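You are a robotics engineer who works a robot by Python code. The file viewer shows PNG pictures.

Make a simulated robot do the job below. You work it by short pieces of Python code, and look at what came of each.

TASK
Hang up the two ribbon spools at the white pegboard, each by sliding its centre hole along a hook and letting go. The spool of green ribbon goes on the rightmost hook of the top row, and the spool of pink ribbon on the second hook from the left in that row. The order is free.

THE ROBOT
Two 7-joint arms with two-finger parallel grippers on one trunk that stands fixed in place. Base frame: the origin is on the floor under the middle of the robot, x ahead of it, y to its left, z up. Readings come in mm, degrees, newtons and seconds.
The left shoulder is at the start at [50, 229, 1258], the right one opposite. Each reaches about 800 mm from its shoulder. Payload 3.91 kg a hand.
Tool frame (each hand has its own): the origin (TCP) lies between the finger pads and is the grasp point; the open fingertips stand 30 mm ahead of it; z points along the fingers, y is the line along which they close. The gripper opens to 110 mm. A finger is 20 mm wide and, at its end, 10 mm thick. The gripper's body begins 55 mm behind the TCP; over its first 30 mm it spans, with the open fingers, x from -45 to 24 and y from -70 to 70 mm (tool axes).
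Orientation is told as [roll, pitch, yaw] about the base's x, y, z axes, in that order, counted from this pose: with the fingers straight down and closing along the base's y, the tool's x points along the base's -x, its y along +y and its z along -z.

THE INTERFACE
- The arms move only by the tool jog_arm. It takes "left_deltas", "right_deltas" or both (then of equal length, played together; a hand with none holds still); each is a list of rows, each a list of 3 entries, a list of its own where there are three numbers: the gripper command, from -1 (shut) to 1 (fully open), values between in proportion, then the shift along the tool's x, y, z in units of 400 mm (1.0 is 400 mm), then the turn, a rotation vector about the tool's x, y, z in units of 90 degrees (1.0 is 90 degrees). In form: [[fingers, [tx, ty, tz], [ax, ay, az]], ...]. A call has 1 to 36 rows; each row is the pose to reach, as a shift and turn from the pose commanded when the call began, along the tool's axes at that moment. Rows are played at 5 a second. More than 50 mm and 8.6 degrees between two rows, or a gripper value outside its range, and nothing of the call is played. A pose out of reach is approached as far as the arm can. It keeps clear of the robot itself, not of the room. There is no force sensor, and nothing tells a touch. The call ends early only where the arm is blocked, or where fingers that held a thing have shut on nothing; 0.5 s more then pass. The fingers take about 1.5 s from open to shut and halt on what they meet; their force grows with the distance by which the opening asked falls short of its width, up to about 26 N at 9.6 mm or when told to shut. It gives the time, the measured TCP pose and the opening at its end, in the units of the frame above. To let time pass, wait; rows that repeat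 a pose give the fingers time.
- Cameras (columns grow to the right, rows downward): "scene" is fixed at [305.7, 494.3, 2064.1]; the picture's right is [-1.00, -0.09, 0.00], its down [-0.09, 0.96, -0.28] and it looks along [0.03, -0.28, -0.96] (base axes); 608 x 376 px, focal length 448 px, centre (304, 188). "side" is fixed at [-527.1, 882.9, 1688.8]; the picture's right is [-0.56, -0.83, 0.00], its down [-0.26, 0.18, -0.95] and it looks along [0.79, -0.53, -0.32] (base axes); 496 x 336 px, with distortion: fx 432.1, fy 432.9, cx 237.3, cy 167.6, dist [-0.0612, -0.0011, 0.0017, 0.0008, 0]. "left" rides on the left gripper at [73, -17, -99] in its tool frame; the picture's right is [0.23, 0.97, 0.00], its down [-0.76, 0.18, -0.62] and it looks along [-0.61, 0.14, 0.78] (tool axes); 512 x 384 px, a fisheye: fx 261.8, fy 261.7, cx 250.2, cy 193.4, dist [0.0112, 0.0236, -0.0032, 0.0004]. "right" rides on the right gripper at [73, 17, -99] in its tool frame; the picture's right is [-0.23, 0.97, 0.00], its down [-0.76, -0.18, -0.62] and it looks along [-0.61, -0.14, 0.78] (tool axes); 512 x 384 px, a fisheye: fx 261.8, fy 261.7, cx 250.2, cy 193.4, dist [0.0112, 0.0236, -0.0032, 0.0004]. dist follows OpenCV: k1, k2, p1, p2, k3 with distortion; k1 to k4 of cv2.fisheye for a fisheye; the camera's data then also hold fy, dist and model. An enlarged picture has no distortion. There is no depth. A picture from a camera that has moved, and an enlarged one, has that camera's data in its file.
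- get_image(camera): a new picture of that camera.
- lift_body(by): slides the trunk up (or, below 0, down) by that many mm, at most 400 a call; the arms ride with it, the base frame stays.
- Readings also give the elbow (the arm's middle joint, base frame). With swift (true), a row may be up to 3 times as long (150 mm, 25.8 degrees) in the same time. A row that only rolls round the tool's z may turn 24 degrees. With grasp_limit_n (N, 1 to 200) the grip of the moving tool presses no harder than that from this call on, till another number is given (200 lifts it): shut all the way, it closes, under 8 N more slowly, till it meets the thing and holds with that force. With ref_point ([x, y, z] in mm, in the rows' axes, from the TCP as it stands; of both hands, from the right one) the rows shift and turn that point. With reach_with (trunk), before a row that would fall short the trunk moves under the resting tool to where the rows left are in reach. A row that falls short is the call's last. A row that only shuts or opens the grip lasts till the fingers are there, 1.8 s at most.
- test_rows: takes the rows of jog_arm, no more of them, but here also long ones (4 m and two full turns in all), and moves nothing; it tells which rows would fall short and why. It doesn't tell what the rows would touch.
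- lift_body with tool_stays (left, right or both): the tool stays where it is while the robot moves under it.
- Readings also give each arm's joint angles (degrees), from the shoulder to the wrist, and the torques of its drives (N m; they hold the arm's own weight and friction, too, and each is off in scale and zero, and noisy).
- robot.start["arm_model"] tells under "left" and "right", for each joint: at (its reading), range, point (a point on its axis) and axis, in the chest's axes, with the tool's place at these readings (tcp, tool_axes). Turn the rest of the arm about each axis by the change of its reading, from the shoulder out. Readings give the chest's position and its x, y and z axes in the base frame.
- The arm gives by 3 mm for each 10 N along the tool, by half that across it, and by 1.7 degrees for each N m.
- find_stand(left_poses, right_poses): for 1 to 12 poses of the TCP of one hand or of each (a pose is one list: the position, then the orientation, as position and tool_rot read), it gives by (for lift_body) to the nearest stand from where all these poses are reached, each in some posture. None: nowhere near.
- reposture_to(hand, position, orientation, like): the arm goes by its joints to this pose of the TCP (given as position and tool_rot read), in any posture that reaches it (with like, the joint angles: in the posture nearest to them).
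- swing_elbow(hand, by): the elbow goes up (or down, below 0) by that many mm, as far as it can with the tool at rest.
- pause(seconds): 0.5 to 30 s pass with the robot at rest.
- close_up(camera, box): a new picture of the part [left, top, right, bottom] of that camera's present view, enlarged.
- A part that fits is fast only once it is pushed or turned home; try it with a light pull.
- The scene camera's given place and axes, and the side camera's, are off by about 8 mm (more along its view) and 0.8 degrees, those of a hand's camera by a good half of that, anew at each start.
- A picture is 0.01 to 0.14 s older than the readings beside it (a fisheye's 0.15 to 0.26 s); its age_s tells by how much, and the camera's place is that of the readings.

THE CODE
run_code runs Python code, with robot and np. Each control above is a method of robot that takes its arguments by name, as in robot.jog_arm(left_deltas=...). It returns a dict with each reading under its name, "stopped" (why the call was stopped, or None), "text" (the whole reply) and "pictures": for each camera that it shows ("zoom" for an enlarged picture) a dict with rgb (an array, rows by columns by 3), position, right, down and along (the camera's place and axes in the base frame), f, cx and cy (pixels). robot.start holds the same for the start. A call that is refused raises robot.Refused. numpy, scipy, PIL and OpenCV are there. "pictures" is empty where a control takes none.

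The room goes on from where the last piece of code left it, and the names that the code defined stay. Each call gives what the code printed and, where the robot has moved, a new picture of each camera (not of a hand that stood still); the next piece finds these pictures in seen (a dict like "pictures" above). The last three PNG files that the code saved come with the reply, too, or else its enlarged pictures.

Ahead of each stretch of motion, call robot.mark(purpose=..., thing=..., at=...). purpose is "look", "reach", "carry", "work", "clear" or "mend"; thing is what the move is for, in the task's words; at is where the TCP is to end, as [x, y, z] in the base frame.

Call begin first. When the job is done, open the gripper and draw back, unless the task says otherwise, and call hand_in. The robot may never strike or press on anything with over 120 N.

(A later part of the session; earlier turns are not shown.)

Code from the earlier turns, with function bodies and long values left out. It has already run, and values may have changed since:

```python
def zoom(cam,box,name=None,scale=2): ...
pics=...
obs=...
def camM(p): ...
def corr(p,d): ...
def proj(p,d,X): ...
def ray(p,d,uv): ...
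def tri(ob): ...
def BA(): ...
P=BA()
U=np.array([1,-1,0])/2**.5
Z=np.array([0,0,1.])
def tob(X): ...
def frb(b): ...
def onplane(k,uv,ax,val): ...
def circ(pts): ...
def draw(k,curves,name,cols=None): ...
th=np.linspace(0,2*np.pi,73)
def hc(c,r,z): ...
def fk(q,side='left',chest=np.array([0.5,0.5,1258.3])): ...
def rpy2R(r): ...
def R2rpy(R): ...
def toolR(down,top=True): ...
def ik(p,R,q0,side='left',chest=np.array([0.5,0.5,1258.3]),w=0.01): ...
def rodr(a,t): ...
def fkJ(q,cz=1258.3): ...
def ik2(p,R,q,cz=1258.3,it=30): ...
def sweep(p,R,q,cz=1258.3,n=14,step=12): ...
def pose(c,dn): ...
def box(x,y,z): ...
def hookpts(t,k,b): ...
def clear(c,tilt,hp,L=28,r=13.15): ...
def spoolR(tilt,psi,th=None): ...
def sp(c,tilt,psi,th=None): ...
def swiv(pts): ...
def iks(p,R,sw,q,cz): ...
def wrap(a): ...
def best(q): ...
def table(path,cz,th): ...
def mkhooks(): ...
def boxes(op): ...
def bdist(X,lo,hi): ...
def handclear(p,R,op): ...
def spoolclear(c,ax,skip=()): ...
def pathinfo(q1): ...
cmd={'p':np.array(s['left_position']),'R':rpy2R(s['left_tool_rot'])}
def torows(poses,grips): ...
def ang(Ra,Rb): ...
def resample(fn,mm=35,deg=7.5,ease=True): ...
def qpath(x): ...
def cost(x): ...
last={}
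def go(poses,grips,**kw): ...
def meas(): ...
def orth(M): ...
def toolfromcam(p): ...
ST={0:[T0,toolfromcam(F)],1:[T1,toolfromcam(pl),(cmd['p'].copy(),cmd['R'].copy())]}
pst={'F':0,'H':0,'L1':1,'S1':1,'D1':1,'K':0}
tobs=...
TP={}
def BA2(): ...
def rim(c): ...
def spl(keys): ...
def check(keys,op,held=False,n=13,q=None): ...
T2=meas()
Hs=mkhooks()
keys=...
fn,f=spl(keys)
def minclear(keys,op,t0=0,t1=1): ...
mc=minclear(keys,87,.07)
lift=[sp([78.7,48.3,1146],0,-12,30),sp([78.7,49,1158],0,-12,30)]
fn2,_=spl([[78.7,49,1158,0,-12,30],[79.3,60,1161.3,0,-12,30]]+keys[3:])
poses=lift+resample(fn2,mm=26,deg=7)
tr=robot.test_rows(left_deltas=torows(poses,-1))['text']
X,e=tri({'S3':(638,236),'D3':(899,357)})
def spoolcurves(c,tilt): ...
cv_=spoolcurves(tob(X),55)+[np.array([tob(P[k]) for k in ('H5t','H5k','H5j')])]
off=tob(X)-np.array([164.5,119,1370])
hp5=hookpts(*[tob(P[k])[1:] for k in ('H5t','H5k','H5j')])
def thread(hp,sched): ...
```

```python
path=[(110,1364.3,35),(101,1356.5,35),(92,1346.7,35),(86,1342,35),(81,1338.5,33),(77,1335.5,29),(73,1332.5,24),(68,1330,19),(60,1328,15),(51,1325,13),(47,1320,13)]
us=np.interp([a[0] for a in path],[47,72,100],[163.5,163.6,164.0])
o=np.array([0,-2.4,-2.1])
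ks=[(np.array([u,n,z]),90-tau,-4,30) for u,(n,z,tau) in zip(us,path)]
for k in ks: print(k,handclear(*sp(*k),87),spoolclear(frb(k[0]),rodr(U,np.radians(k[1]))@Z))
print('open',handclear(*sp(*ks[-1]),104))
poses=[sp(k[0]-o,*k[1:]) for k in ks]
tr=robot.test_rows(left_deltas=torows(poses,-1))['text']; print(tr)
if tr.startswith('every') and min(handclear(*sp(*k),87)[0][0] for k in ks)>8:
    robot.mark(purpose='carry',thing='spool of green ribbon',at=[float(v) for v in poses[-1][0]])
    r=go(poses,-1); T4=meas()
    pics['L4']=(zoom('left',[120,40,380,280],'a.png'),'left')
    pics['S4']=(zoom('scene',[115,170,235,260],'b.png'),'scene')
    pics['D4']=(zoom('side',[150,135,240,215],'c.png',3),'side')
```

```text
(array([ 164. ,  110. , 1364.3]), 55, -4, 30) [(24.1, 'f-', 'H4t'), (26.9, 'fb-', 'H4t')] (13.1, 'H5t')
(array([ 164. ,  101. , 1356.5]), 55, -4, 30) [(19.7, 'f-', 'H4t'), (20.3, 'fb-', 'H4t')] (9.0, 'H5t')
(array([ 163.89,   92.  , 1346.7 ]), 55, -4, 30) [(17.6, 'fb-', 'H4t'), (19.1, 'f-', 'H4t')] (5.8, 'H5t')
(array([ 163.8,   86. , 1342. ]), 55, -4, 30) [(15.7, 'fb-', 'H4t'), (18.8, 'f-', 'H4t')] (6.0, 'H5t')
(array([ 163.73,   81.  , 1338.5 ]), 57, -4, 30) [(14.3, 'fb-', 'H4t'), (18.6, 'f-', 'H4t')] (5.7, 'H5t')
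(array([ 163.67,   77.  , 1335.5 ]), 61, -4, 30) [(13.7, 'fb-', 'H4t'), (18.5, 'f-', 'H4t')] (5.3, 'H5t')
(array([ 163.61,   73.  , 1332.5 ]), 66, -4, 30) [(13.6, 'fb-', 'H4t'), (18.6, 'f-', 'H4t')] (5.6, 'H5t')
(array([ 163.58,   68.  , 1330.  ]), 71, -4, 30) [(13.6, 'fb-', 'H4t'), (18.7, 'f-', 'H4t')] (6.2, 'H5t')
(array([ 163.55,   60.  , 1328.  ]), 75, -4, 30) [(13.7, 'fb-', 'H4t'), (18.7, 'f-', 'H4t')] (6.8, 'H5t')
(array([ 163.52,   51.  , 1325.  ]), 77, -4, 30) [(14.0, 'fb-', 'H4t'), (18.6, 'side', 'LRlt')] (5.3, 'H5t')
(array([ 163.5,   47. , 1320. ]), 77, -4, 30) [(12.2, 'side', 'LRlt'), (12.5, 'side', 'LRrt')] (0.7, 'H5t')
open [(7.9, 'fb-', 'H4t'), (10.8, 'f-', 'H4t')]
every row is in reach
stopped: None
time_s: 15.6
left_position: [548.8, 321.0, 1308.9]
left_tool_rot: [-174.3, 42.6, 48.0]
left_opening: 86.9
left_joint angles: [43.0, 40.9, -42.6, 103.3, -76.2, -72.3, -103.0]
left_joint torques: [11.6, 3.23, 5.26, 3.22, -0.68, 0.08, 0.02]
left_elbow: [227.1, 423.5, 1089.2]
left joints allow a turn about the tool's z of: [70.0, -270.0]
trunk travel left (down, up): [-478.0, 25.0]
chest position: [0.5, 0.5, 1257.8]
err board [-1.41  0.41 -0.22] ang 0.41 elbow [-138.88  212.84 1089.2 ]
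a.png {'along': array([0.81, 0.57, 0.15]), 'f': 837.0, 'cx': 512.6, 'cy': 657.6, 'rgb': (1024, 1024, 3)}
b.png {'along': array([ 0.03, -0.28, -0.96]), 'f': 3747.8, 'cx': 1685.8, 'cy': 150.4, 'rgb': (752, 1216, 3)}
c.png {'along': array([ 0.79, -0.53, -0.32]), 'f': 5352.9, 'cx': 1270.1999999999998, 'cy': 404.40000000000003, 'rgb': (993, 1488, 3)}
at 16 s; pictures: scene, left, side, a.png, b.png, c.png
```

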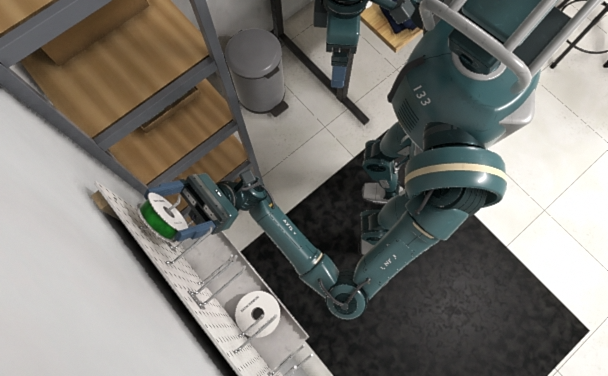

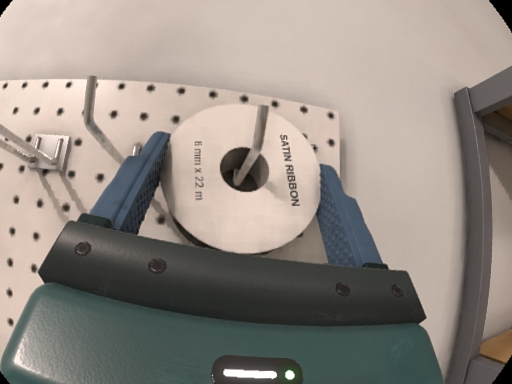

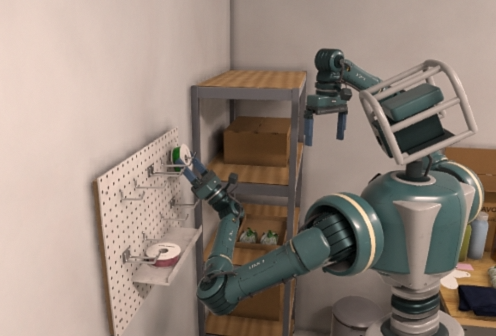

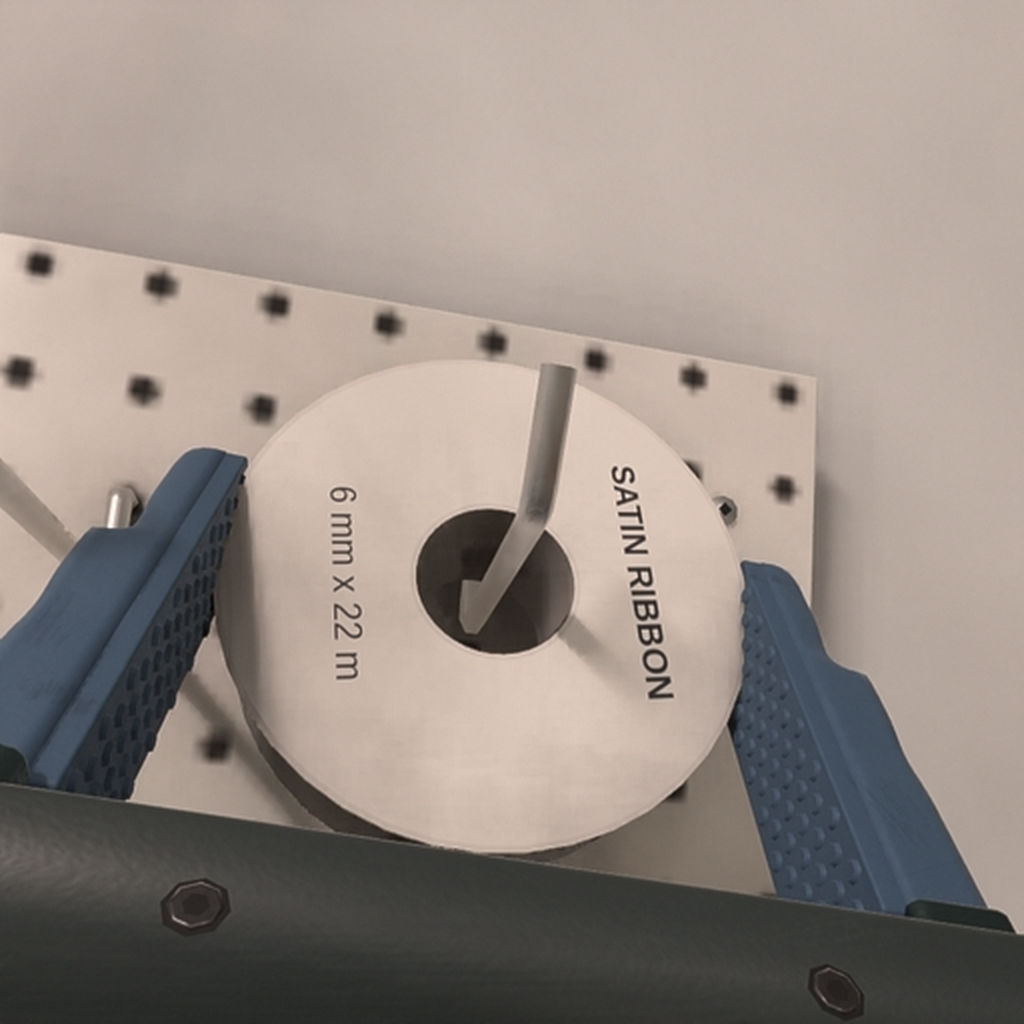

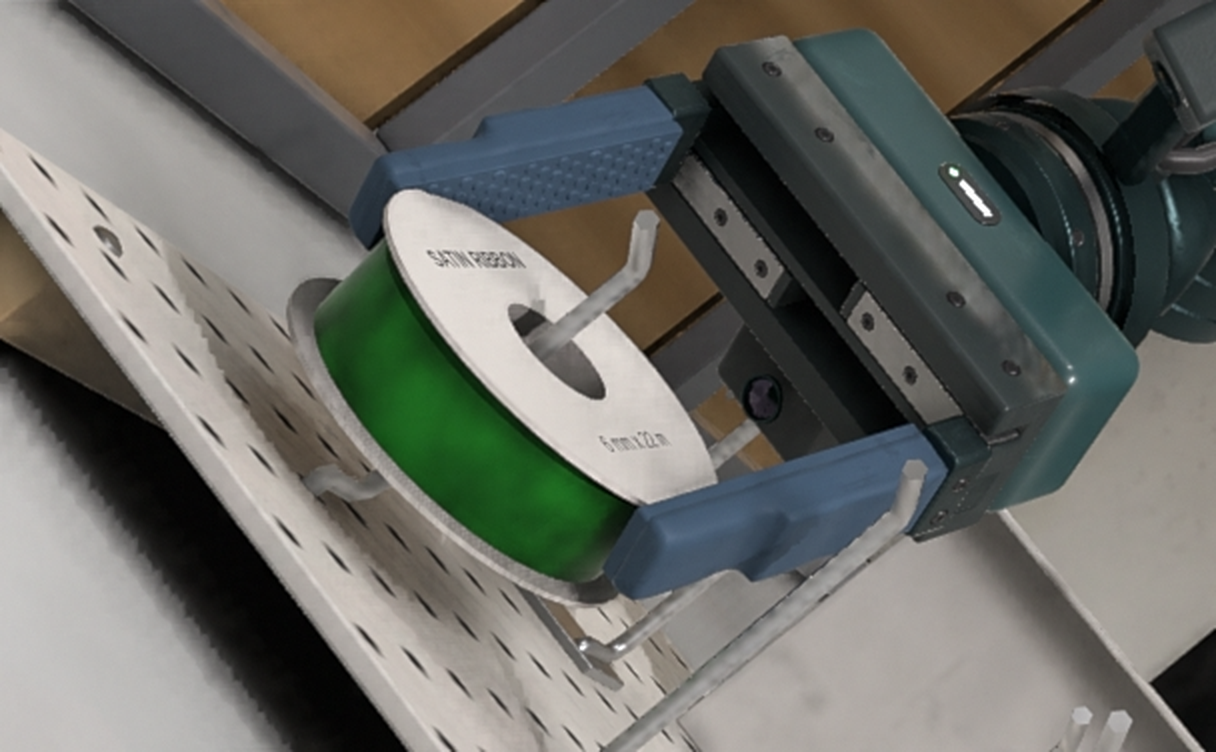

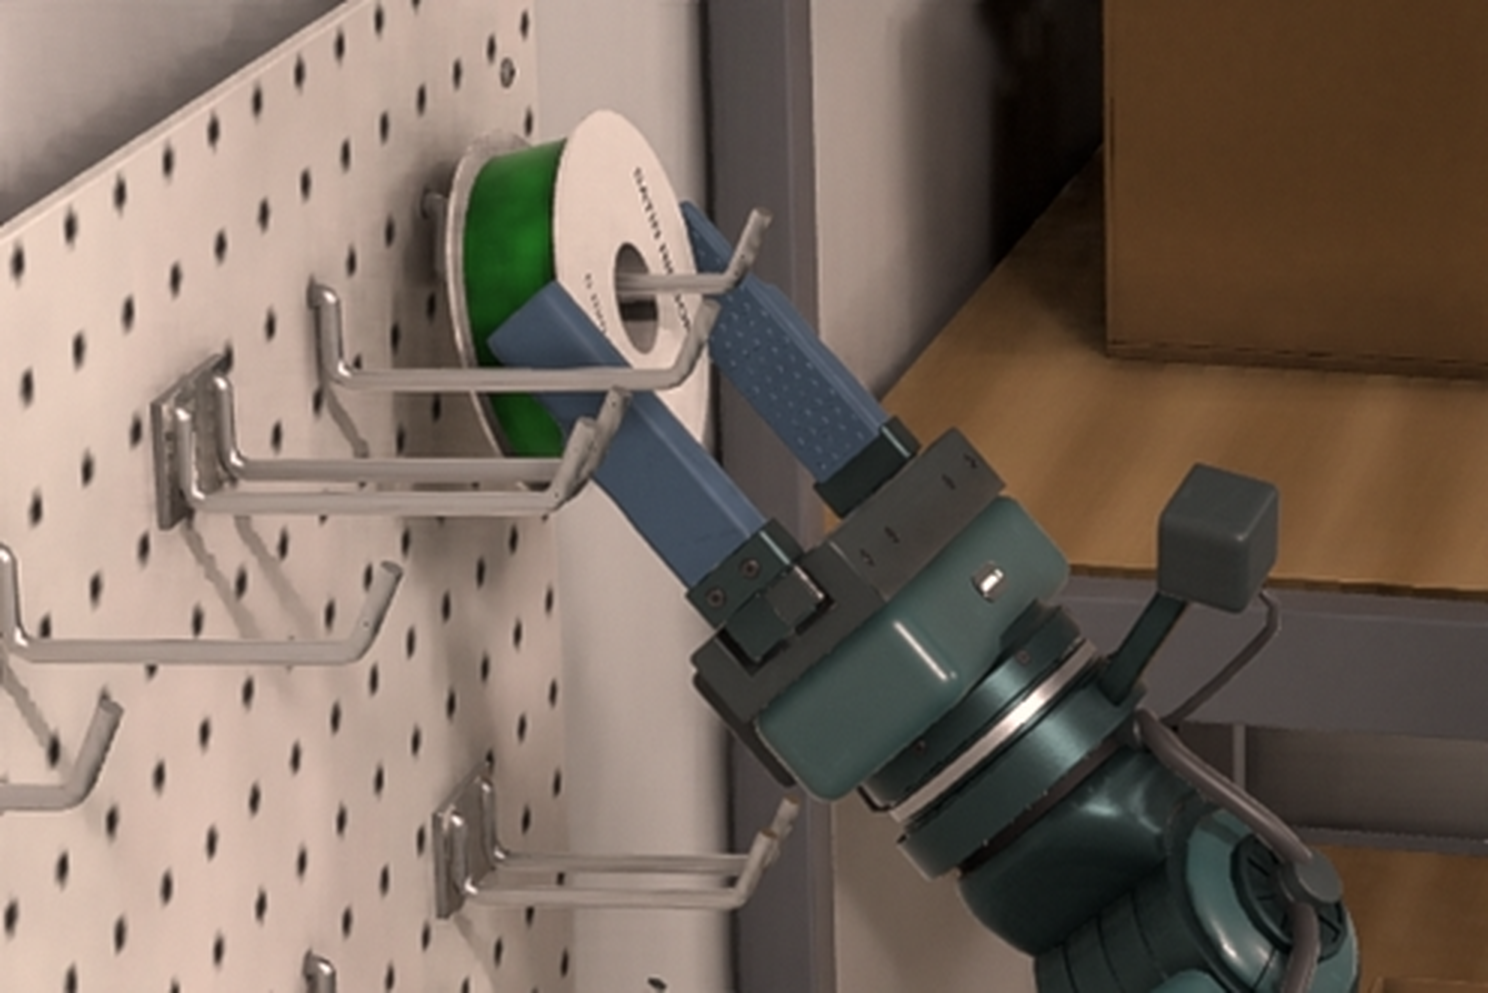

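```python
print('green hole',tob(tri({'S4':(557,351),'D4':(636,297)})[0]))
Hs=mkhooks(); Hs['pink']=rim(tob(P['p']))
k0=list(ks[-1][0]-o)+[77,-4,30]
keysA=[k0,[163,88,1302,72,-3,30],[140,120,1258,52,0,28],[60,122,1205,22,9,24],[-22,103,1164,3,17,20],[-41,75,1150,0,16,20],[-49,48,1137.6,0,15,20]]
fnA=check(keysA,104,n=25)
keysB=[[-49,49,1158.5,0,15,20],[-46,60,1161.5,0,16,20],[-26,100,1163,1,22,20],[-8,126,1186,11,26,20],[-10,140,1270,32,28,20],[-48,138,1345,52,27,20],[-87,119,1368,58,25,20]]
del Hs['pink']
print(); fnB=check(keysB,87,True,n=25,q=[15,20,20,132,0,-100,-150])
keysC=[[-87,101,1356,58,24,20],[-87,83,1341,58,18,20],[-87,70,1332,68,14,20],[-87,52,1322,74,10,20]]
print(); check(keysC,87,True,n=7,q=[15,10,20,140,-30,-60,-150])
seq=[fnA(t) for t in np.linspace(0,1,15)[1:]]+[fnB(t) for t in np.linspace(0,1,16)]+[sp(k[:3],*k[3:]) for k in keysC]
print(robot.test_rows(left_deltas=torows(seq,1))['text'])
```

```text
77.    -4.    30. ] [  43.   41.  -43.  103.  -76.  -72. -103.] [(6.6, 'fb-', 'H4t'), (10.7, 'f-', 'H4t')] 
[ 163.4   65.9 1315.2   75.7   -3.7   30. ] [  41.   40.  -43.  107.  -76.  -75. -106.] [(11.1, 'f-', 'H4t'), (12.3, 'fb-', 'H4t')] 
[ 163.2   80.3 1307.6   73.7   -3.3   30. ] [  40.   39.  -43.  109.  -75.  -77. -109.] [(11.5, 'f-', 'H4t'), (23.6, 'fb-', 'H4t')] 
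[ 162.7   91.4 1299.    71.    -2.8   30. ] [  39.   37.  -43.  112.  -74.  -79. -111.] [(14.6, 'f-', 'H4t'), (36.7, 'fb-', 'H4t')] 
[ 159.5  101.6 1289.    67.1   -2.3   29.7] [  37.   36.  -43.  115.  -73.  -81. -114.] [(23.9, 'f-', 'H4t'), (50.3, 'fb-', 'H4t')] 
[ 153.9  110.7 1278.1   62.    -1.6   29.2] [  35.   34.  -42.  118.  -70.  -84. -117.] [(36.9, 'f-', 'H4t'), (61.0, 'f+', 'H5t')] 
[ 147.   117.3 1267.3   56.7   -0.8   28.5] [  34.   33.  -42.  121.  -68.  -87. -120.] [(50.4, 'f-', 'H4t'), (66.2, 'f+', 'H5t')] 
[ 139.6  120.  1257.6   51.8    0.    28. ] [  32.   32.  -41.  123.  -66.  -90. -122.] [(61.4, 'f-', 'H4t'), (61.7, 'f-', 'Lgt')] 
[ 131.3  120.6 1248.9   47.2    1.1   27.4] [  31.   31.  -39.  125.  -64.  -93. -124.] [(51.2, 'f-', 'Lgt'), (53.2, 'f+', 'LRrt')] 
[ 121.   121.  1240.7   42.6    2.3   26.9] [  30.   30.  -38.  127.  -61.  -95. -125.] [(42.8, 'f-', 'Lgt'), (44.7, 'f+', 'LRrt')] 
[ 109.3  121.4 1232.9   38.     3.6   26.3] [  29.   30.  -36.  129.  -59.  -98. -127.] [(36.8, 'f-', 'Lgt'), (37.2, 'f+', 'LRlt')] 
[  96.7  121.7 1225.4   33.4    5.    25.7] [  28.   29.  -34.  131.  -57. -101. -128.] [(29.6, 'f+', 'LRlt'), (34.7, 'f+', 'LRrt')] 
[  83.5  121.9 1218.    29.1    6.5   25.1] [  26.   29.  -32.  133.  -55. -104. -130.] [(24.7, 'f+', 'LRlt'), (38.2, 'f+', 'LRrt')] 
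[  70.4  122.  1210.8   25.1    7.9   24.5] [  25.   29.  -30.  134.  -53. -106. -131.] [(27.9, 'f+', 'LRlt'), (46.8, 'f+', 'LRrt')] 
[  57.6  122.  1203.7   21.3    9.3   23.9] [  24.   29.  -27.  136.  -51. -109. -132.] [(37.2, 'f+', 'LRlt'), (46.2, 'f+', 'Lgt')] 
[  44.2  121.2 1196.6   17.7   10.8   23.1] [  23.   29.  -25.  137.  -50. -111. -133.] [(32.1, 'f+', 'Lgt'), (49.7, 'f+', 'LRlt')] 
[  29.9  119.2 1189.8   14.1   12.5   22.3] [  22.   29.  -22.  138.  -48. -113. -133.] [(16.8, 'f+', 'Lgt'), (44.5, 'fb+', 'Lgt')] 
[  15.4  116.3 1183.1   10.7   14.2   21.4] [  21.   30.  -19.  139.  -46. -114. -134.] [(5.3, 'f+', 'Lgt'), (34.1, 'fb+', 'Lgt')] 
[   1.4  112.5 1176.6    7.6   15.7   20.7] [  19.   30.  -16.  139.  -44. -115. -134.] [(5.4, 'f+', 'Lgt'), (24.5, 'fb+', 'Lgt')] 
[ -11.5  107.9 1170.1    5.    16.7   20.2] [  17.   31.  -13.  140.  -41. -116. -135.] [(17.1, 'f+', 'Lgt'), (20.2, 'fb+', 'Lgt')] 
[ -22.6  102.6 1163.6    2.9   17.    20. ] [  15.   31.  -10.  140.  -38. -115. -135.] [(23.2, 'f-', 'pink'), (23.9, 'fb+', 'Lgt')] 
[ -32.3   91.9 1157.3    1.1   16.7   20. ] [  13.   32.   -5.  139.  -34. -114. -135.] [(16.6, 'f-', 'pink'), (18.0, 'f-', 'lip')] 
[ -40.    77.2 1151.     0.    16.1   20. ] [  11.   33.   -1.  138.  -30. -110. -134.] [(10.1, 'f-', 'pink'), (12.1, 'f+', 'pink')] 
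[ -45.4   63.1 1144.4    0.    15.6   20. ] [   9.   34.    2.  136.  -28. -107. -133.] [(7.1, 'f-', 'pink'), (7.3, 'f+', 'pink')] 
[ -49.    48.  1137.6    0.    15.    20. ] [   8.   34.    4.  134.  -26. -103. -132.] [(6.3, 'f-', 'pink'), (7.7, 'f+', 'pink')] 

[ -49.    49.  1158.5    0.    15.    20. ] [  13.   26.    8.  135.  -30. -102. -144.] [(20.8, 'f+', 'board'), (29.4, 'f-', 'Lpt')] (8.3, 'lip')
[ -45.3   62.1 1161.6    0.    16.2   20. ] [  14.   25.    5.  136.  -33. -105. -144.] [(30.1, 'f-', 'Lpt'), (30.2, 'f-', 'lip')] (9.0, 'Lpt')
[ -39.7   75.1 1162.2    0.1   18.    20. ] [  15.   24.    1.  137.  -37. -108. -144.] [(25.4, 'f-', 'lip'), (33.3, 'fb-', 'lip')] (9.3, 'Lpt')
[ -33.1   87.8 1162.4    0.5   20.    20. ] [  16.   23.   -3.  137.  -42. -111. -143.] [(22.9, 'f-', 'lip'), (31.2, 'fb+', 'lip')] (10.5, 'Lpt')
[ -26.6   99.1 1162.9    0.9   21.9   20. ] [  17.   22.   -6.  137.  -47. -113. -142.] [(25.8, 'f-', 'lip'), (29.2, 'f+', 'lip')] (12.6, 'lip')
[ -19.6  109.1 1166.4    2.7   23.4   20. ] [  18.   22.  -10.  137.  -51. -115. -142.] [(29.1, 'fb+', 'Lgt'), (30.1, 'f+', 'lip')] (16.6, 'lip')
[ -12.4  118.4 1174.3    6.3   24.8   20. ] [  19.   21.  -14.  136.  -56. -115. -140.] [(28.2, 'fb+', 'Lgt'), (30.0, 'f+', 'Lgt')] (26.2, 'lip')
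[  -8.2  125.  1183.9   10.2   25.9   20. ] [  20.   22.  -17.  136.  -61. -115. -138.] [(27.9, 'f+', 'Lgt'), (32.4, 'fb+', 'Lgt')] (36.9, 'Lgt')
[  -8.   128.7 1193.6   13.4   26.4   20. ] [  21.   22.  -18.  136.  -63. -114. -137.] [(28.4, 'f+', 'Lgt'), (36.2, 'fb+', 'Lgt')] (37.5, 'Lgt')
[  -8.2  131.9 1205.1   16.6   26.8   20. ] [  21.   23.  -20.  137.  -66. -114. -137.] [(29.5, 'f+', 'Lgt'), (39.3, 'fb+', 'Lgt')] (37.1, 'Lgt')
[  -8.4  134.7 1217.9   19.8   27.2   20. ] [  22.   24.  -21.  137.  -68. -113. -137.] [(36.2, 'f+', 'Lgt'), (45.3, 'fb+', 'Lgt')] (38.1, 'Lgt')
[  -8.7  136.9 1231.5   22.9   27.6   20. ] [  24.   24.  -22.  137.  -69. -112. -136.] [(47.3, 'f+', 'Lgt'), (54.3, 'fb+', 'Lgt')] (43.9, 'Lgt')
[  -9.   138.6 1245.2   26.1   27.8   20. ] [  25.   25.  -22.  137.  -71. -111. -136.] [(60.5, 'f+', 'Lgt'), (65.1, 'f+', 'H3rt')] (53.1, 'Lgt')
[  -9.5  139.7 1258.7   29.2   28.    20. ] [  26.   26.  -23.  137.  -72. -110. -136.] [(51.7, 'f+', 'H3rt'), (58.1, 'f+', 'H3lt')] (48.5, 'H3lt')
[ -10.1  140.  1271.2   32.3   28.    20. ] [  27.   27.  -23.  137.  -73. -109. -135.] [(40.3, 'f+', 'H3rt'), (47.6, 'f+', 'H3lt')] (36.3, 'H3lt')
[ -12.1  139.9 1283.5   35.5   28.    20. ] [  27.   28.  -23.  137.  -73. -107. -134.] [(31.0, 'f+', 'H3rt'), (38.7, 'f+', 'H3lt')] (26.7, 'H3lt')
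[ -16.2  139.8 1296.1   38.9   27.9   20. ] [  28.   30.  -23.  138.  -73. -105. -133.] [(25.1, 'f+', 'H3rt'), (31.8, 'f+', 'H3lt')] (19.8, 'H3lt')
[ -22.   139.6 1308.6   42.2   27.7   20. ] [  28.   32.  -22.  138.  -73. -104. -131.] [(20.7, 'f+', 'H3rt'), (24.6, 'f+', 'H3lt')] (12.8, 'H3lt')
[ -28.9  139.2 1320.6   45.5   27.6   20. ] [  27.   34.  -21.  139.  -73. -102. -130.] [(17.3, 'f+', 'H3rt'), (18.0, 'f+', 'H3lt')] (9.0, 'H3lt')
[ -36.6  138.8 1331.6   48.4   27.3   20. ] [  27.   36.  -19.  140.  -72. -100. -128.] [(11.6, 'f+', 'H3lt'), (19.1, 'f+', 'H3rt')] (8.8, 'H3lt')
[ -44.5  138.3 1341.3   51.    27.1   20. ] [  26.   38.  -17.  140.  -71.  -99. -126.] [(15.4, 'f+', 'H3lt'), (27.6, 'f+', 'H3rt')] (11.2, 'H3lt')
[ -52.8  137.  1349.4   53.1   26.8   20. ] [  25.   41.  -15.  141.  -70.  -97. -125.] [(23.9, 'f+', 'H3lt'), (32.4, 'fb+', 'H3lt')] (16.6, 'H3lt')
[ -62.9  132.7 1356.5   55.    26.3   20. ] [  23.   43.  -12.  141.  -68.  -96. -122.] [(30.5, 'fb+', 'H3lt'), (30.6, 'f+', 'H3lt')] (18.8, 'H2t')
[ -74.5  126.2 1362.8   56.7   25.7   20. ] [  20.   46.   -8.  141.  -65.  -94. -119.] [(32.0, 'fb+', 'H3lt'), (35.9, 'f+', 'H3lt')] (17.4, 'H2t')
[ -87.  119. 1368.   58.   25.   20.] [  16.   49.   -3.  142.  -63.  -92. -116.] [(36.6, 'fb+', 'H3lt'), (42.6, 'f+', 'H3lt')] (18.4, 'H2t')

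[ -87.  101. 1356.   58.   24.   20.] [  20.    1.   18.  139.  -71.  -42. -133.] [(22.1, 'fb+', 'H3lt'), (32.2, 'f+', 'H3lt')] (6.7, 'H2t')
[ -87.    91.4 1347.7   58.    20.7   20. ] [  17.    3.   20.  138.  -68.  -39. -132.] [(20.8, 'fb+', 'H3lt'), (30.5, 'f+', 'H3lt')] (3.1, 'H2t')
[ -87.    83.2 1341.1   58.    18.    20. ] [  15.    4.   22.  137.  -65.  -37. -131.] [(20.9, 'fb+', 'H3lt'), (29.1, 'f-', 'H1t')] (4.3, 'H2t')
[ -87.    76.8 1336.5   61.7   16.    20. ] [  13.    4.   25.  135.  -71.  -30. -122.] [(21.7, 'fb+', 'H3lt'), (24.8, 'f-', 'H1t')] (4.3, 'H2t')
[ -87.    70.5 1332.3   67.7   14.1   20. ] [  13.    1.   29.  130.  -91.  -20. -100.] [(21.5, 'f-', 'H1t'), (23.2, 'fb+', 'H3lt')] (4.9, 'H2t')
[ -87.    62.1 1327.4   71.3   12.1   20. ] [  10.    7.   28.  126. -104.  -23.  -83.] [(19.6, 'f-', 'H1t'), (24.7, 'fb+', 'H3lt')] (4.0, 'H2t')
[ -87.   52. 1322.   74.   10.   20.] [   7.   14.   27.  122. -110.  -28.  -72.] [(-31.9, 'wr2', 'shelf'), (18.7, 'f-', 'H1t')] (0.5, 'H2t')
every row is in reach
at 16 s; pictures: scene, side
```

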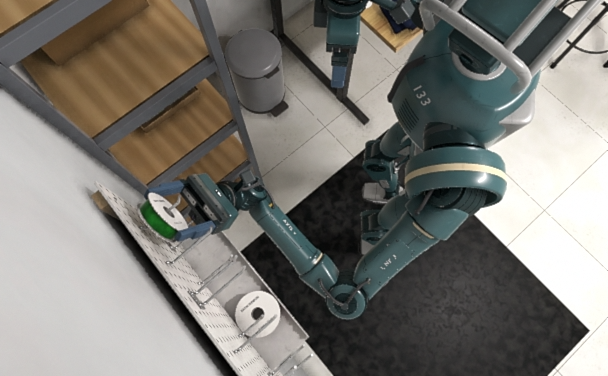

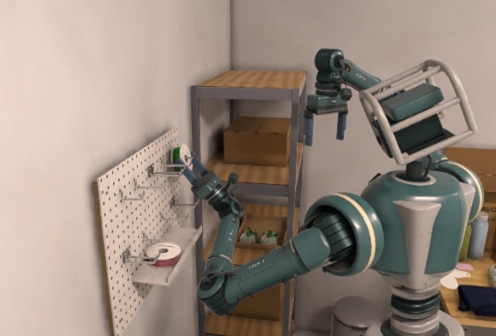

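```python
k1=[163.5,100,1292,68,-2.5,30]
fn,_=spl([k0,[163.8,75,1310,74,-3.4,30],k1])
poses=[(cmd['p'],cmd['R'])]+resample(fn,mm=24)
print([handclear(*p,104)[0] for p in poses])
robot.mark(purpose='clear',thing='spool of green ribbon',at=[float(v) for v in poses[-1][0]])
r=go(poses,104/55-1)
pics['D5']=(zoom('side',[150,135,240,215],'c.png',2),'side')
Hs['pink']=rim(tob(P['p']))
for keysA in ([k1,[135,125,1260,50,0,28],[55,128,1220,23,6,24],[-12,114,1186,7,15,20.5],[-40,78,1153,0,16,20],[-49,48,1137.6,0,15,20]],
              [k1,[135,125,1262,50,0,28],[55,128,1228,24,7,24],[-14,112,1194,8,16,20.5],[-40,78,1154,0,16,20],[-49,48,1137.6,0,15,20]]):
    fnA,f=spl(keysA); q=np.array(last['left_joint angles']); rows=[]
    for t in np.linspace(0,1,40):
        q,_=ik2(*fnA(t),q); rows.append((handclear(*fnA(t),110)[0],round(q[3]),round(q[5])))
    print([a for a in rows[14:]]); poses=resample(fnA,mm=28,deg=7); print(len(poses),robot.test_rows(left_deltas=torows(poses,1))['text'])
```

```text
[(6.6, 'fb-', 'H4t'), (9.9, 'fb-', 'H4t'), (12.0, 'f-', 'H4t'), (16.5, 'f-', 'H4t'), (22.6, 'f-', 'H4t')]
stopped: None
time_s: 17.3
left_position: [513.0, 284.1, 1279.6]
left_tool_rot: [-175.7, 51.8, 47.2]
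left_opening: 104.0
left_joint angles: [37.3, 35.9, -42.7, 113.9, -72.6, -80.3, -114.0]
left_joint torques: [10.86, 2.08, 4.29, 3.18, -0.82, 0.28, 0.0]
left_elbow: [219.9, 402.6, 1061.7]
left joints allow a turn about the tool's z of: [60.0, -290.0]
trunk travel left (down, up): [-478.0, 25.0]
chest position: [0.5, 0.5, 1257.8]
err board [-1.01 -0.72 -0.81] ang 0.44 elbow [-129.19  232.71 1061.7 ]
c.png {'along': array([ 0.79, -0.53, -0.32]), 'f': 3568.6, 'cx': 846.8, 'cy': 269.6, 'rgb': (662, 992, 3)}
[((41.6, 'f+', 'LRlt'), 134, -101), ((39.2, 'f+', 'LRlt'), 135, -102), ((38.3, 'f+', 'LRlt'), 137, -104), ((39.0, 'f+', 'LRlt'), 138, -105), ((41.1, 'f+', 'LRlt'), 139, -106), ((44.3, 'f+', 'LRlt'), 139, -108), ((45.5, 'f+', 'Lgt'), 140, -109), ((38.0, 'f+', 'Lgt'), 141, -110), ((30.6, 'f+', 'Lgt'), 141, -111), ((23.6, 'f+', 'Lgt'), 141, -112), ((17.5, 'f+', 'Lgt'), 142, -113), ((12.7, 'f+', 'Lgt'), 142, -114), ((7.8, 'f+', 'Lgt'), 142, -115), ((7.1, 'f+', 'Lgt'), 142, -115), ((11.4, 'f+', 'Lgt'), 142, -116), ((16.1, 'f+', 'Lgt'), 142, -116), ((20.5, 'f+', 'Lgt'), 142, -115), ((21.3, 'fb+', 'Lgt'), 141, -115), ((22.7, 'fb+', 'Lgt'), 141, -114), ((20.7, 'f-', 'pink'), 140, -113), ((16.5, 'f-', 'pink'), 139, -112), ((13.6, 'f-', 'pink'), 138, -110), ((11.5, 'f-', 'pink'), 137, -109), ((10.2, 'f-', 'pink'), 136, -107), ((9.8, 'f-', 'pink'), 135, -104), ((9.3, 'f-', 'pink'), 134, -102)]
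13 every row is in reach
[((45.4, 'f+', 'LRlt'), 134, -102), ((43.6, 'f+', 'LRlt'), 136, -103), ((43.2, 'f+', 'LRlt'), 137, -104), ((44.2, 'f+', 'LRlt'), 138, -106), ((46.3, 'f+', 'LRlt'), 139, -107), ((49.3, 'f+', 'LRlt'), 139, -108), ((43.6, 'f+', 'Lgt'), 140, -110), ((35.6, 'f+', 'Lgt'), 140, -111), ((27.7, 'f+', 'Lgt'), 141, -112), ((20.4, 'f+', 'Lgt'), 141, -113), ((14.5, 'f+', 'Lgt'), 141, -114), ((9.1, 'f+', 'Lgt'), 141, -115), ((6.3, 'f+', 'Lgt'), 141, -115), ((9.5, 'f+', 'Lgt'), 142, -116), ((14.3, 'f+', 'Lgt'), 142, -116), ((18.3, 'f+', 'Lgt'), 142, -116), ((21.4, 'fb+', 'Lgt'), 142, -115), ((20.5, 'fb+', 'Lgt'), 141, -115), ((22.4, 'fb+', 'Lgt'), 141, -114), ((21.4, 'f-', 'pink'), 140, -113), ((16.8, 'f-', 'pink'), 139, -112), ((13.6, 'f-', 'pink'), 138, -110), ((11.5, 'f-', 'pink'), 137, -108), ((10.2, 'f-', 'pink'), 136, -106), ((9.8, 'f-', 'pink'), 135, -104), ((9.3, 'f-', 'pink'), 134, -102)]
13 every row is in reach
at 18 s; pictures: scene, left, side, c.png
```

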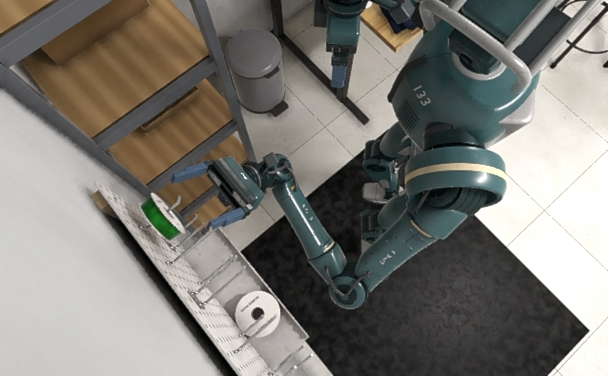

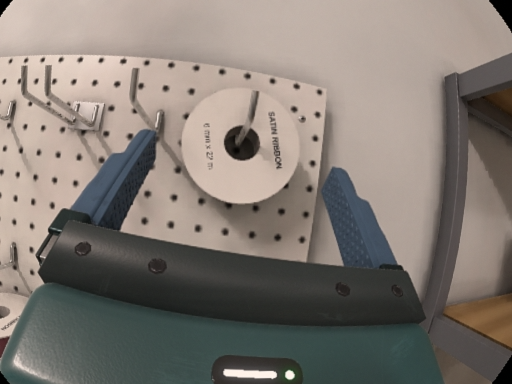

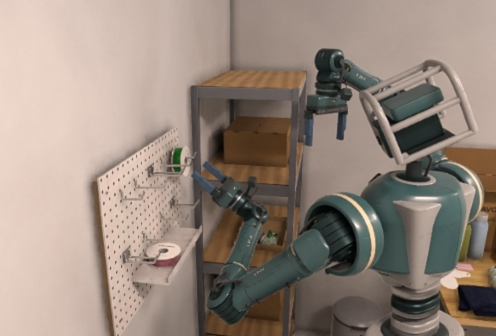

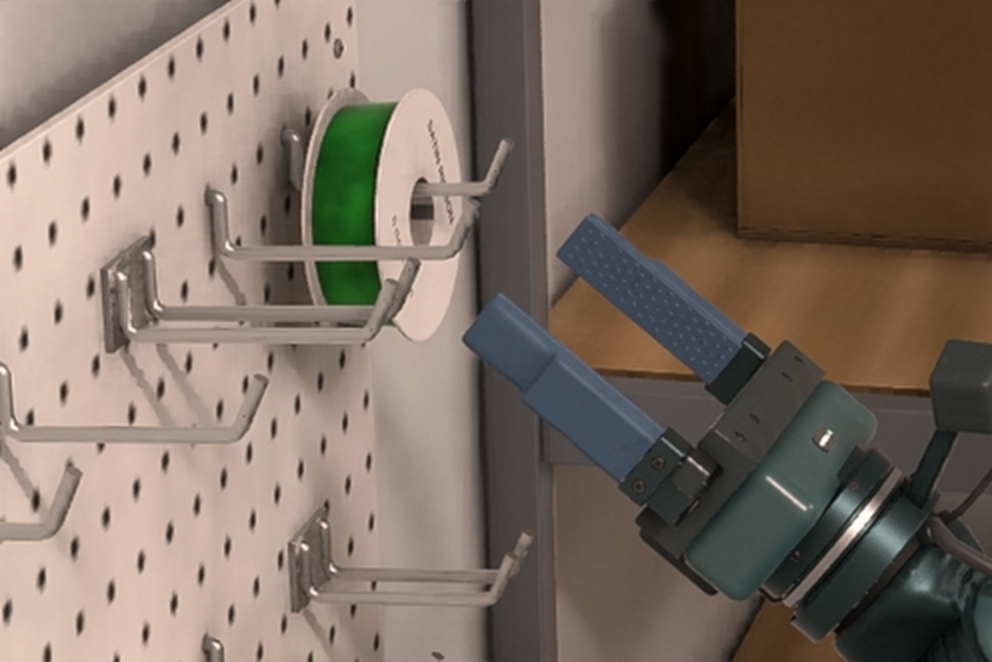

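```python
keysA=[k1,[125,120,1268,50,2,28],[45,116,1246,26,10,23],[-18,106,1222,11,17,20.5],[-36,88,1168,1,17,20],[-44.5,66,1146,0,15.5,20],[-49,48.5,1137.6,0,15,20]]
fnA,f=spl(keysA); q=np.array(last['left_joint angles']); rows=[]
for t in np.linspace(0,1,50):
    q,_=ik2(*fnA(t),q); rows.append((handclear(*fnA(t),110)[0],round(q[3]),round(q[5])))
mh=min(a[0] for a in rows if a[0][2] not in('pink','shelf','lip','board')); print(mh,min(a[0] for a in rows),max(a[1] for a in rows),min(a[2] for a in rows),handclear(*fnA(1),110))
pk=Hs.pop('pink'); hcl=handclear(*fnA(1),110); print(hcl); Hs['pink']=pk
poses=resample(fnA,mm=24,deg=7); tr=robot.test_rows(left_deltas=torows(poses,1))['text']; print(len(poses),tr)
if tr.startswith('every') and mh[0]>14 and min(a[0][0] for a in rows)>7:
    robot.mark(purpose='reach',thing='spool of pink ribbon',at=[float(v) for v in poses[-1][0]])
    r=go(poses+[poses[-1]],[1]*len(poses)+[-1]); T6=meas()
    pics['L6']=(zoom('left',[120,40,380,280],'a.png'),'left')
    pics['S6']=(zoom('scene',[200,265,340,360],'b.png'),'scene')
    pics['D6']=(zoom('side',[130,220,220,285],'c.png',3),'side')
```

```text
(21.0, 'f-', 'H4t') (9.4, 'fb-', 'lip') 141 -116 [(9.4, 'fb-', 'lip'), (9.5, 'f-', 'pink')]
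[(9.4, 'fb-', 'lip'), (12.1, 'f+', 'shelf')]
15 every row is in reach
stopped: None
time_s: 22.4
left_position: [399.9, 465.9, 1140.8]
left_tool_rot: [0.0, 70.0, -120.2]
left_opening: 86.2
left_joint angles: [9.7, 20.2, 10.0, 133.5, -32.9, -95.3, -145.2]
left_joint torques: [6.88, 4.7, 1.49, 4.03, -0.57, 0.82, -0.02]
left_elbow: [116.3, 336.5, 972.6]
left joints allow a turn about the tool's z of: [80.0, -80.0]
trunk travel left (down, up): [-478.0, 25.0]
chest position: [0.5, 0.5, 1258.3]
err board [-1.58 -2.44  0.89] ang 0.2 elbow [-155.7  352.7  972.6]
a.png {'along': array([ 0.39,  0.39, -0.84]), 'f': 837.0, 'cx': 512.6, 'cy': 657.6, 'rgb': (1024, 1024, 3)}
b.png {'along': array([ 0.03, -0.28, -0.96]), 'f': 3550.6, 'cx': 877.2, 'cy': -609.6, 'rgb': (752, 1216, 3)}
c.png {'along': array([ 0.79, -0.53, -0.32]), 'f': 6525.900000000001, 'cx': 1691.3999999999999, 'cy': -790.5, 'rgb': (993, 1488, 3)}
at 22 s; pictures: scene, left, side, a.png, b.png, c.png
```

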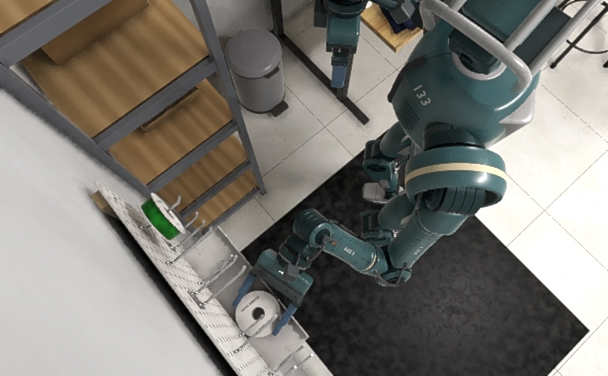

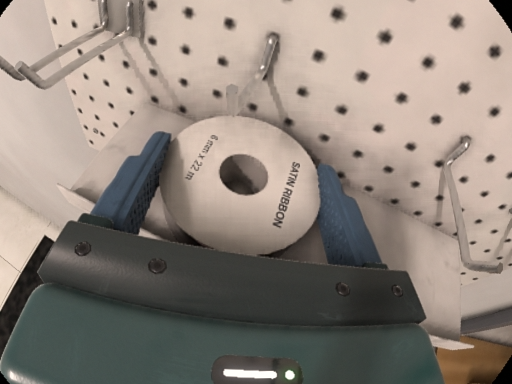

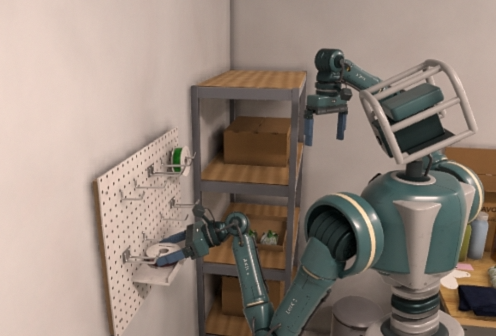

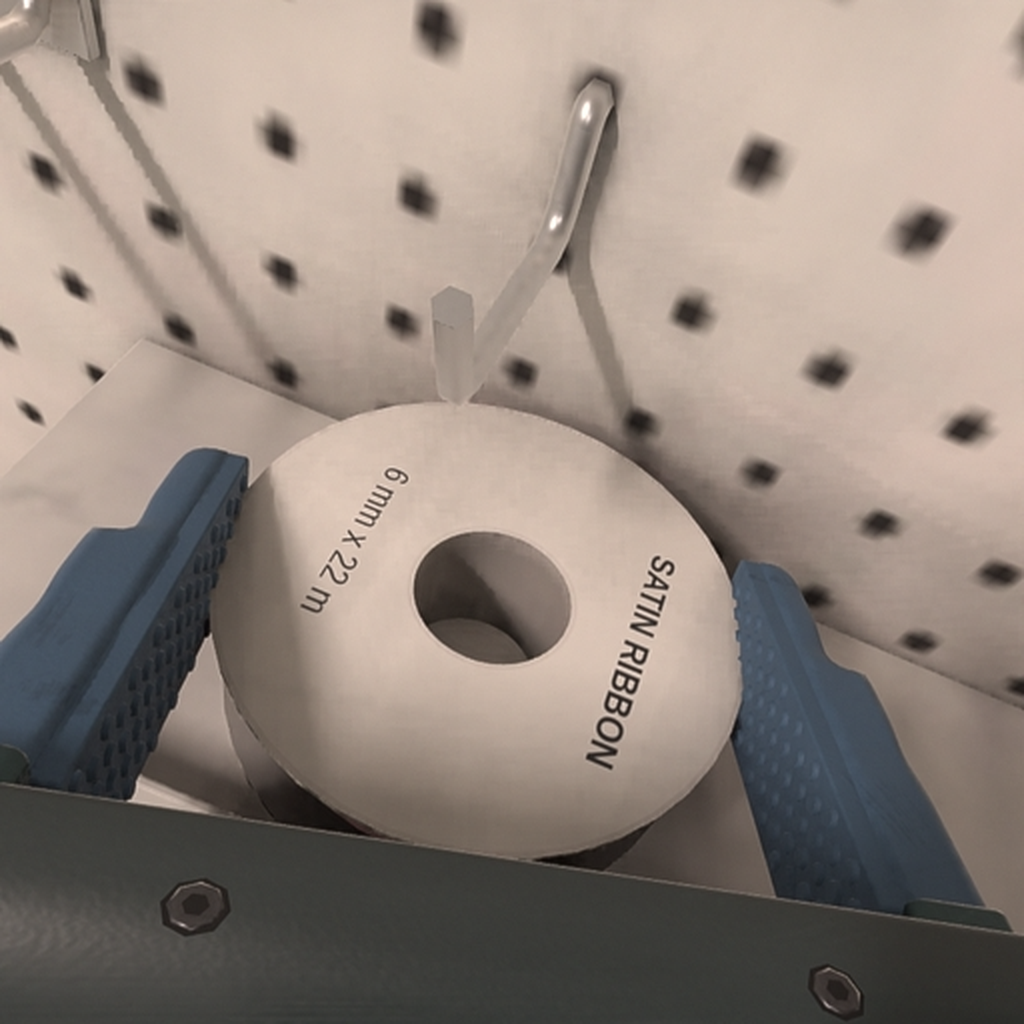

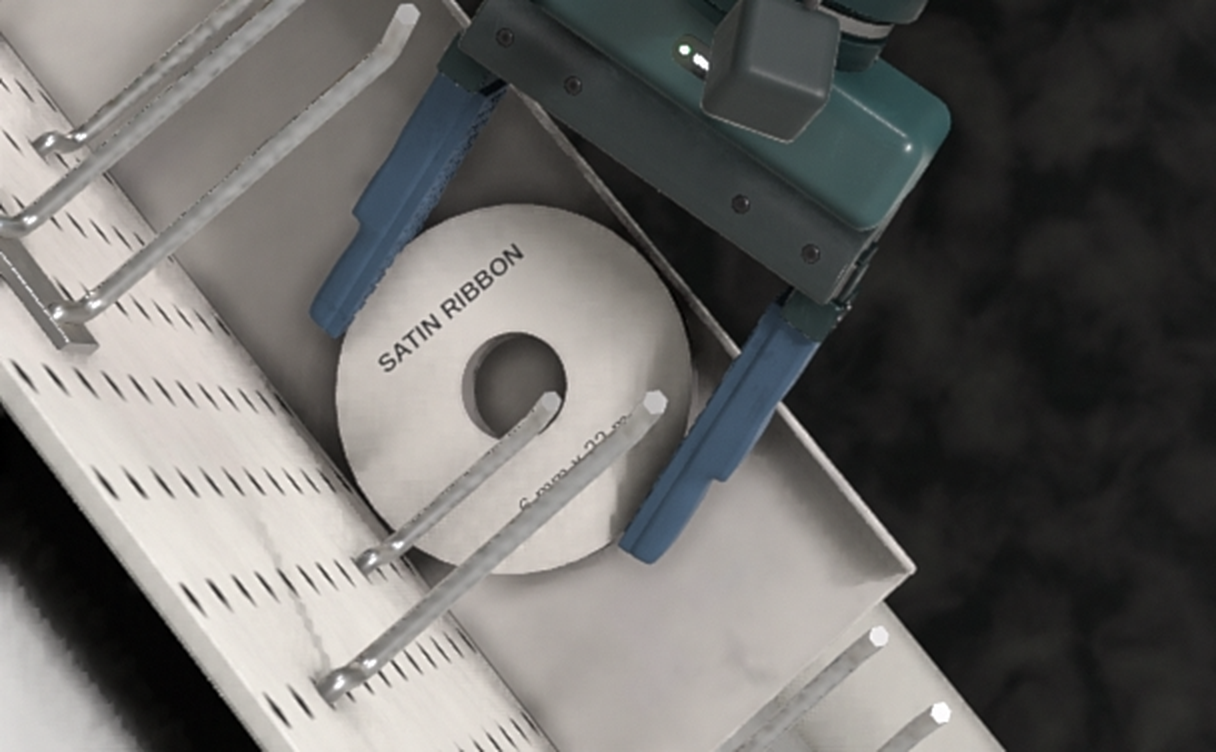

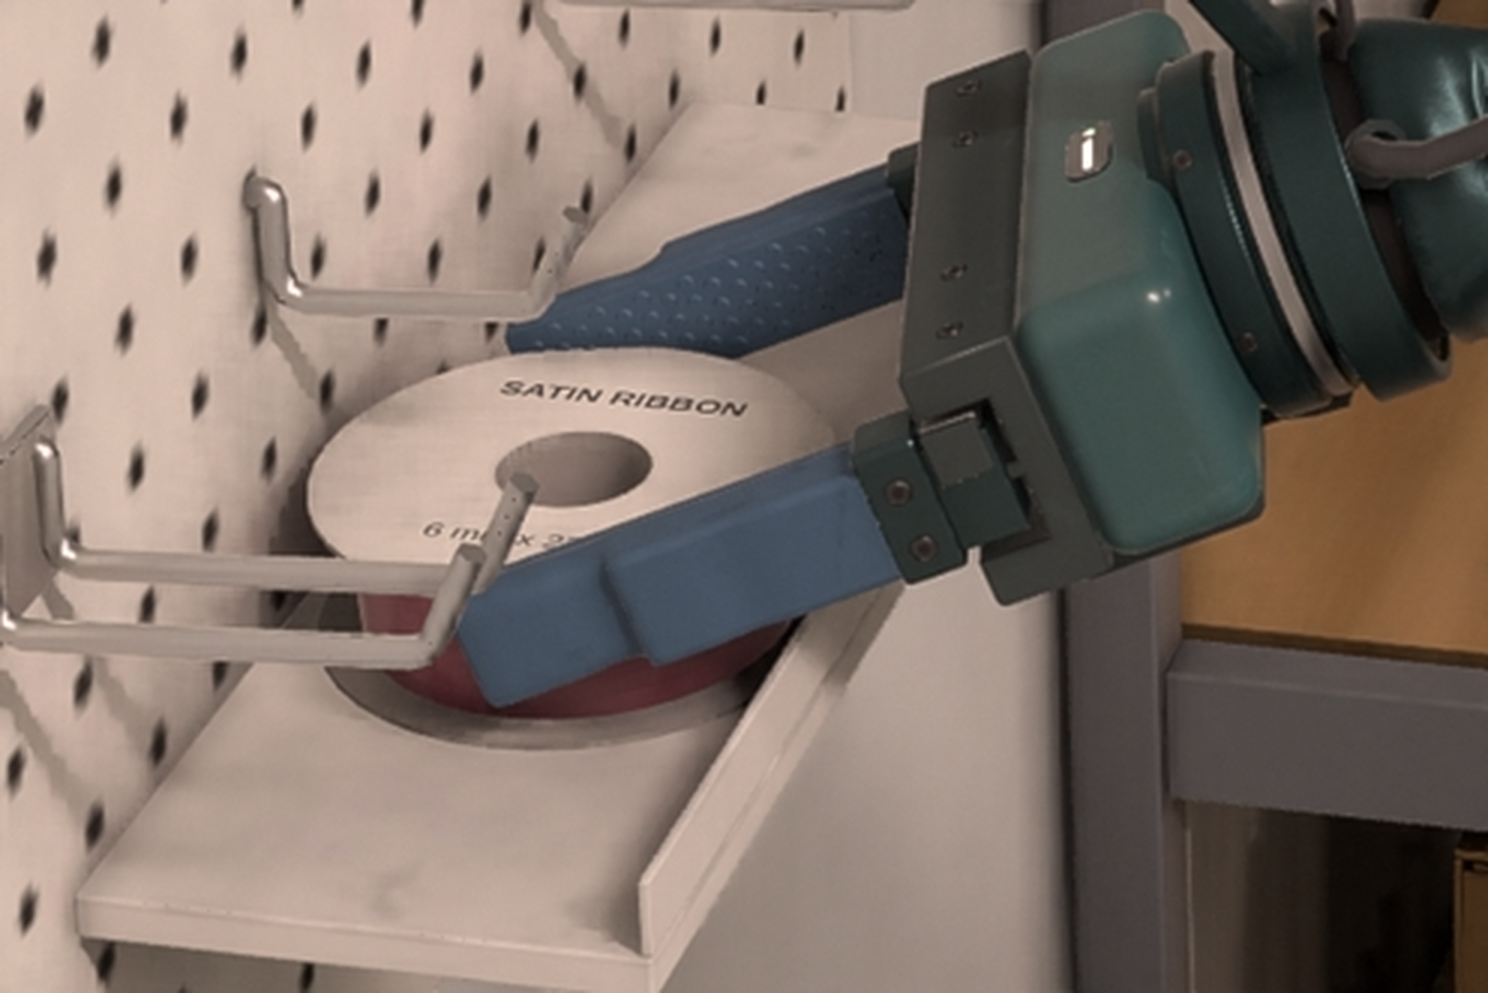

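```python
Hs.pop('pink',None)
h2=[onplane('A',uv,0,u) for uv,u in [((562,397),tob(P['H2t'])[0]),((531,462),tob(P['H2t'])[0]),((272,460),tob(P['H2b'])[0])]]; print(h2,tob(P['H2b']))
keysB=[[-49,49.5,1158.5,0,15,20],[-46,60,1161.5,0,16,20],[-29,100,1164,1,21,20],[-12,126,1190,11,25,20],[-16,143,1272,33,29,20],[-52,141,1346,51,29,20],[-86,121,1370,57,27,20]]
fnB,f=spl(keysB); mc=minclear(keysB,87); mc2=minclear(keysB,87,.3); print(mc,mc2)
q=np.array(last['left_joint angles']); qq=[]
for t in np.linspace(0,1,30): q,_=ik2(*fnB(t),q); qq.append(q)
print(np.min(qq,0),np.max(qq,0))
poses=[sp([-49,48.8,1146.5],0,15,20),fnB(0)]+resample(fnB,mm=26,deg=7); tr=robot.test_rows(left_deltas=torows(poses,-1))['text']; print(len(poses),tr)
if tr.startswith('every') and mc[1][0]>7 and mc2[1][0]>12 and mc2[0][0]>12:
    robot.mark(purpose='carry',thing='spool of pink ribbon',at=[float(v) for v in poses[-1][0]])
    r=go(poses,-1); T7=meas()
    pics['L7']=(zoom('left',[120,40,380,280],'a.png'),'left')
    pics['S7']=(zoom('scene',[215,270,355,365],'b.png'),'scene')
    pics['D7']=(zoom('side',[115,145,215,210],'c.png',3),'side')
```

```text
[array([ -87.75,   81.26, 1344.28]), array([ -87.75,   72.44, 1326.91]), array([ -87.6 ,    4.99, 1322.42])] [ -87.6    -0.29 1342.91]
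((12.9, 'f+', 'H3lt'), (8.3, 'lip', [-49.0, 50.0, 1158.0, 0.0, 15.0, 20.0])) ((12.9, 'f+', 'H3lt'), (13.8, 'H3lt', [-40.0, 142.0, 1330.0, 47.0, 29.0, 20.0]))
[  13.44   16.82  -19.92  134.62  -76.44 -110.29 -148.2 ] [  25.72   41.02    9.38  141.27  -32.68  -87.67 -121.39]
15 every row is in reach
stopped: stopped in row 8 (left hand): the held thing left the tool; the commanded pose is now the measured one
time_s: 24.6
left_position: [370.4, 377.1, 1201.1]
left_tool_rot: [47.2, 81.1, -63.0]
left_opening: 12.0
left_joint angles: [16.1, 7.1, -10.0, 137.5, -71.3, -97.6, -144.2]
left_joint torques: [7.61, 1.59, 0.74, 3.4, -0.42, 0.99, -0.1]
left_elbow: [152.6, 263.2, 966.1]
left joints allow a turn about the tool's z of: [30.0, -90.0]
trunk travel left (down, up): [-478.0, 25.0]
chest position: [0.5, 0.5, 1258.7]
stopped in row 8 (left hand): the held thing left the tool; the commanded pose is now the measured one
err board [  74.4    14.04 -158.86] ang 41.67 elbow [-78.21 378.87 966.1 ]
cmd reset to measured
a.png {'along': array([ 0.45,  0.6 , -0.67]), 'f': 837.0, 'cx': 512.6, 'cy': 657.6, 'rgb': (1024, 1024, 3)}
b.png {'along': array([ 0.03, -0.28, -0.96]), 'f': 3550.6, 'cx': 758.4, 'cy': -649.0, 'rgb': (752, 1216, 3)}
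c.png {'along': array([ 0.79, -0.53, -0.32]), 'f': 6386.099999999999, 'cx': 1817.6999999999998, 'cy': 349.79999999999995, 'rgb': (993, 1488, 3)}
at 25 s; pictures: scene, left, side, a.png, b.png, c.png
```

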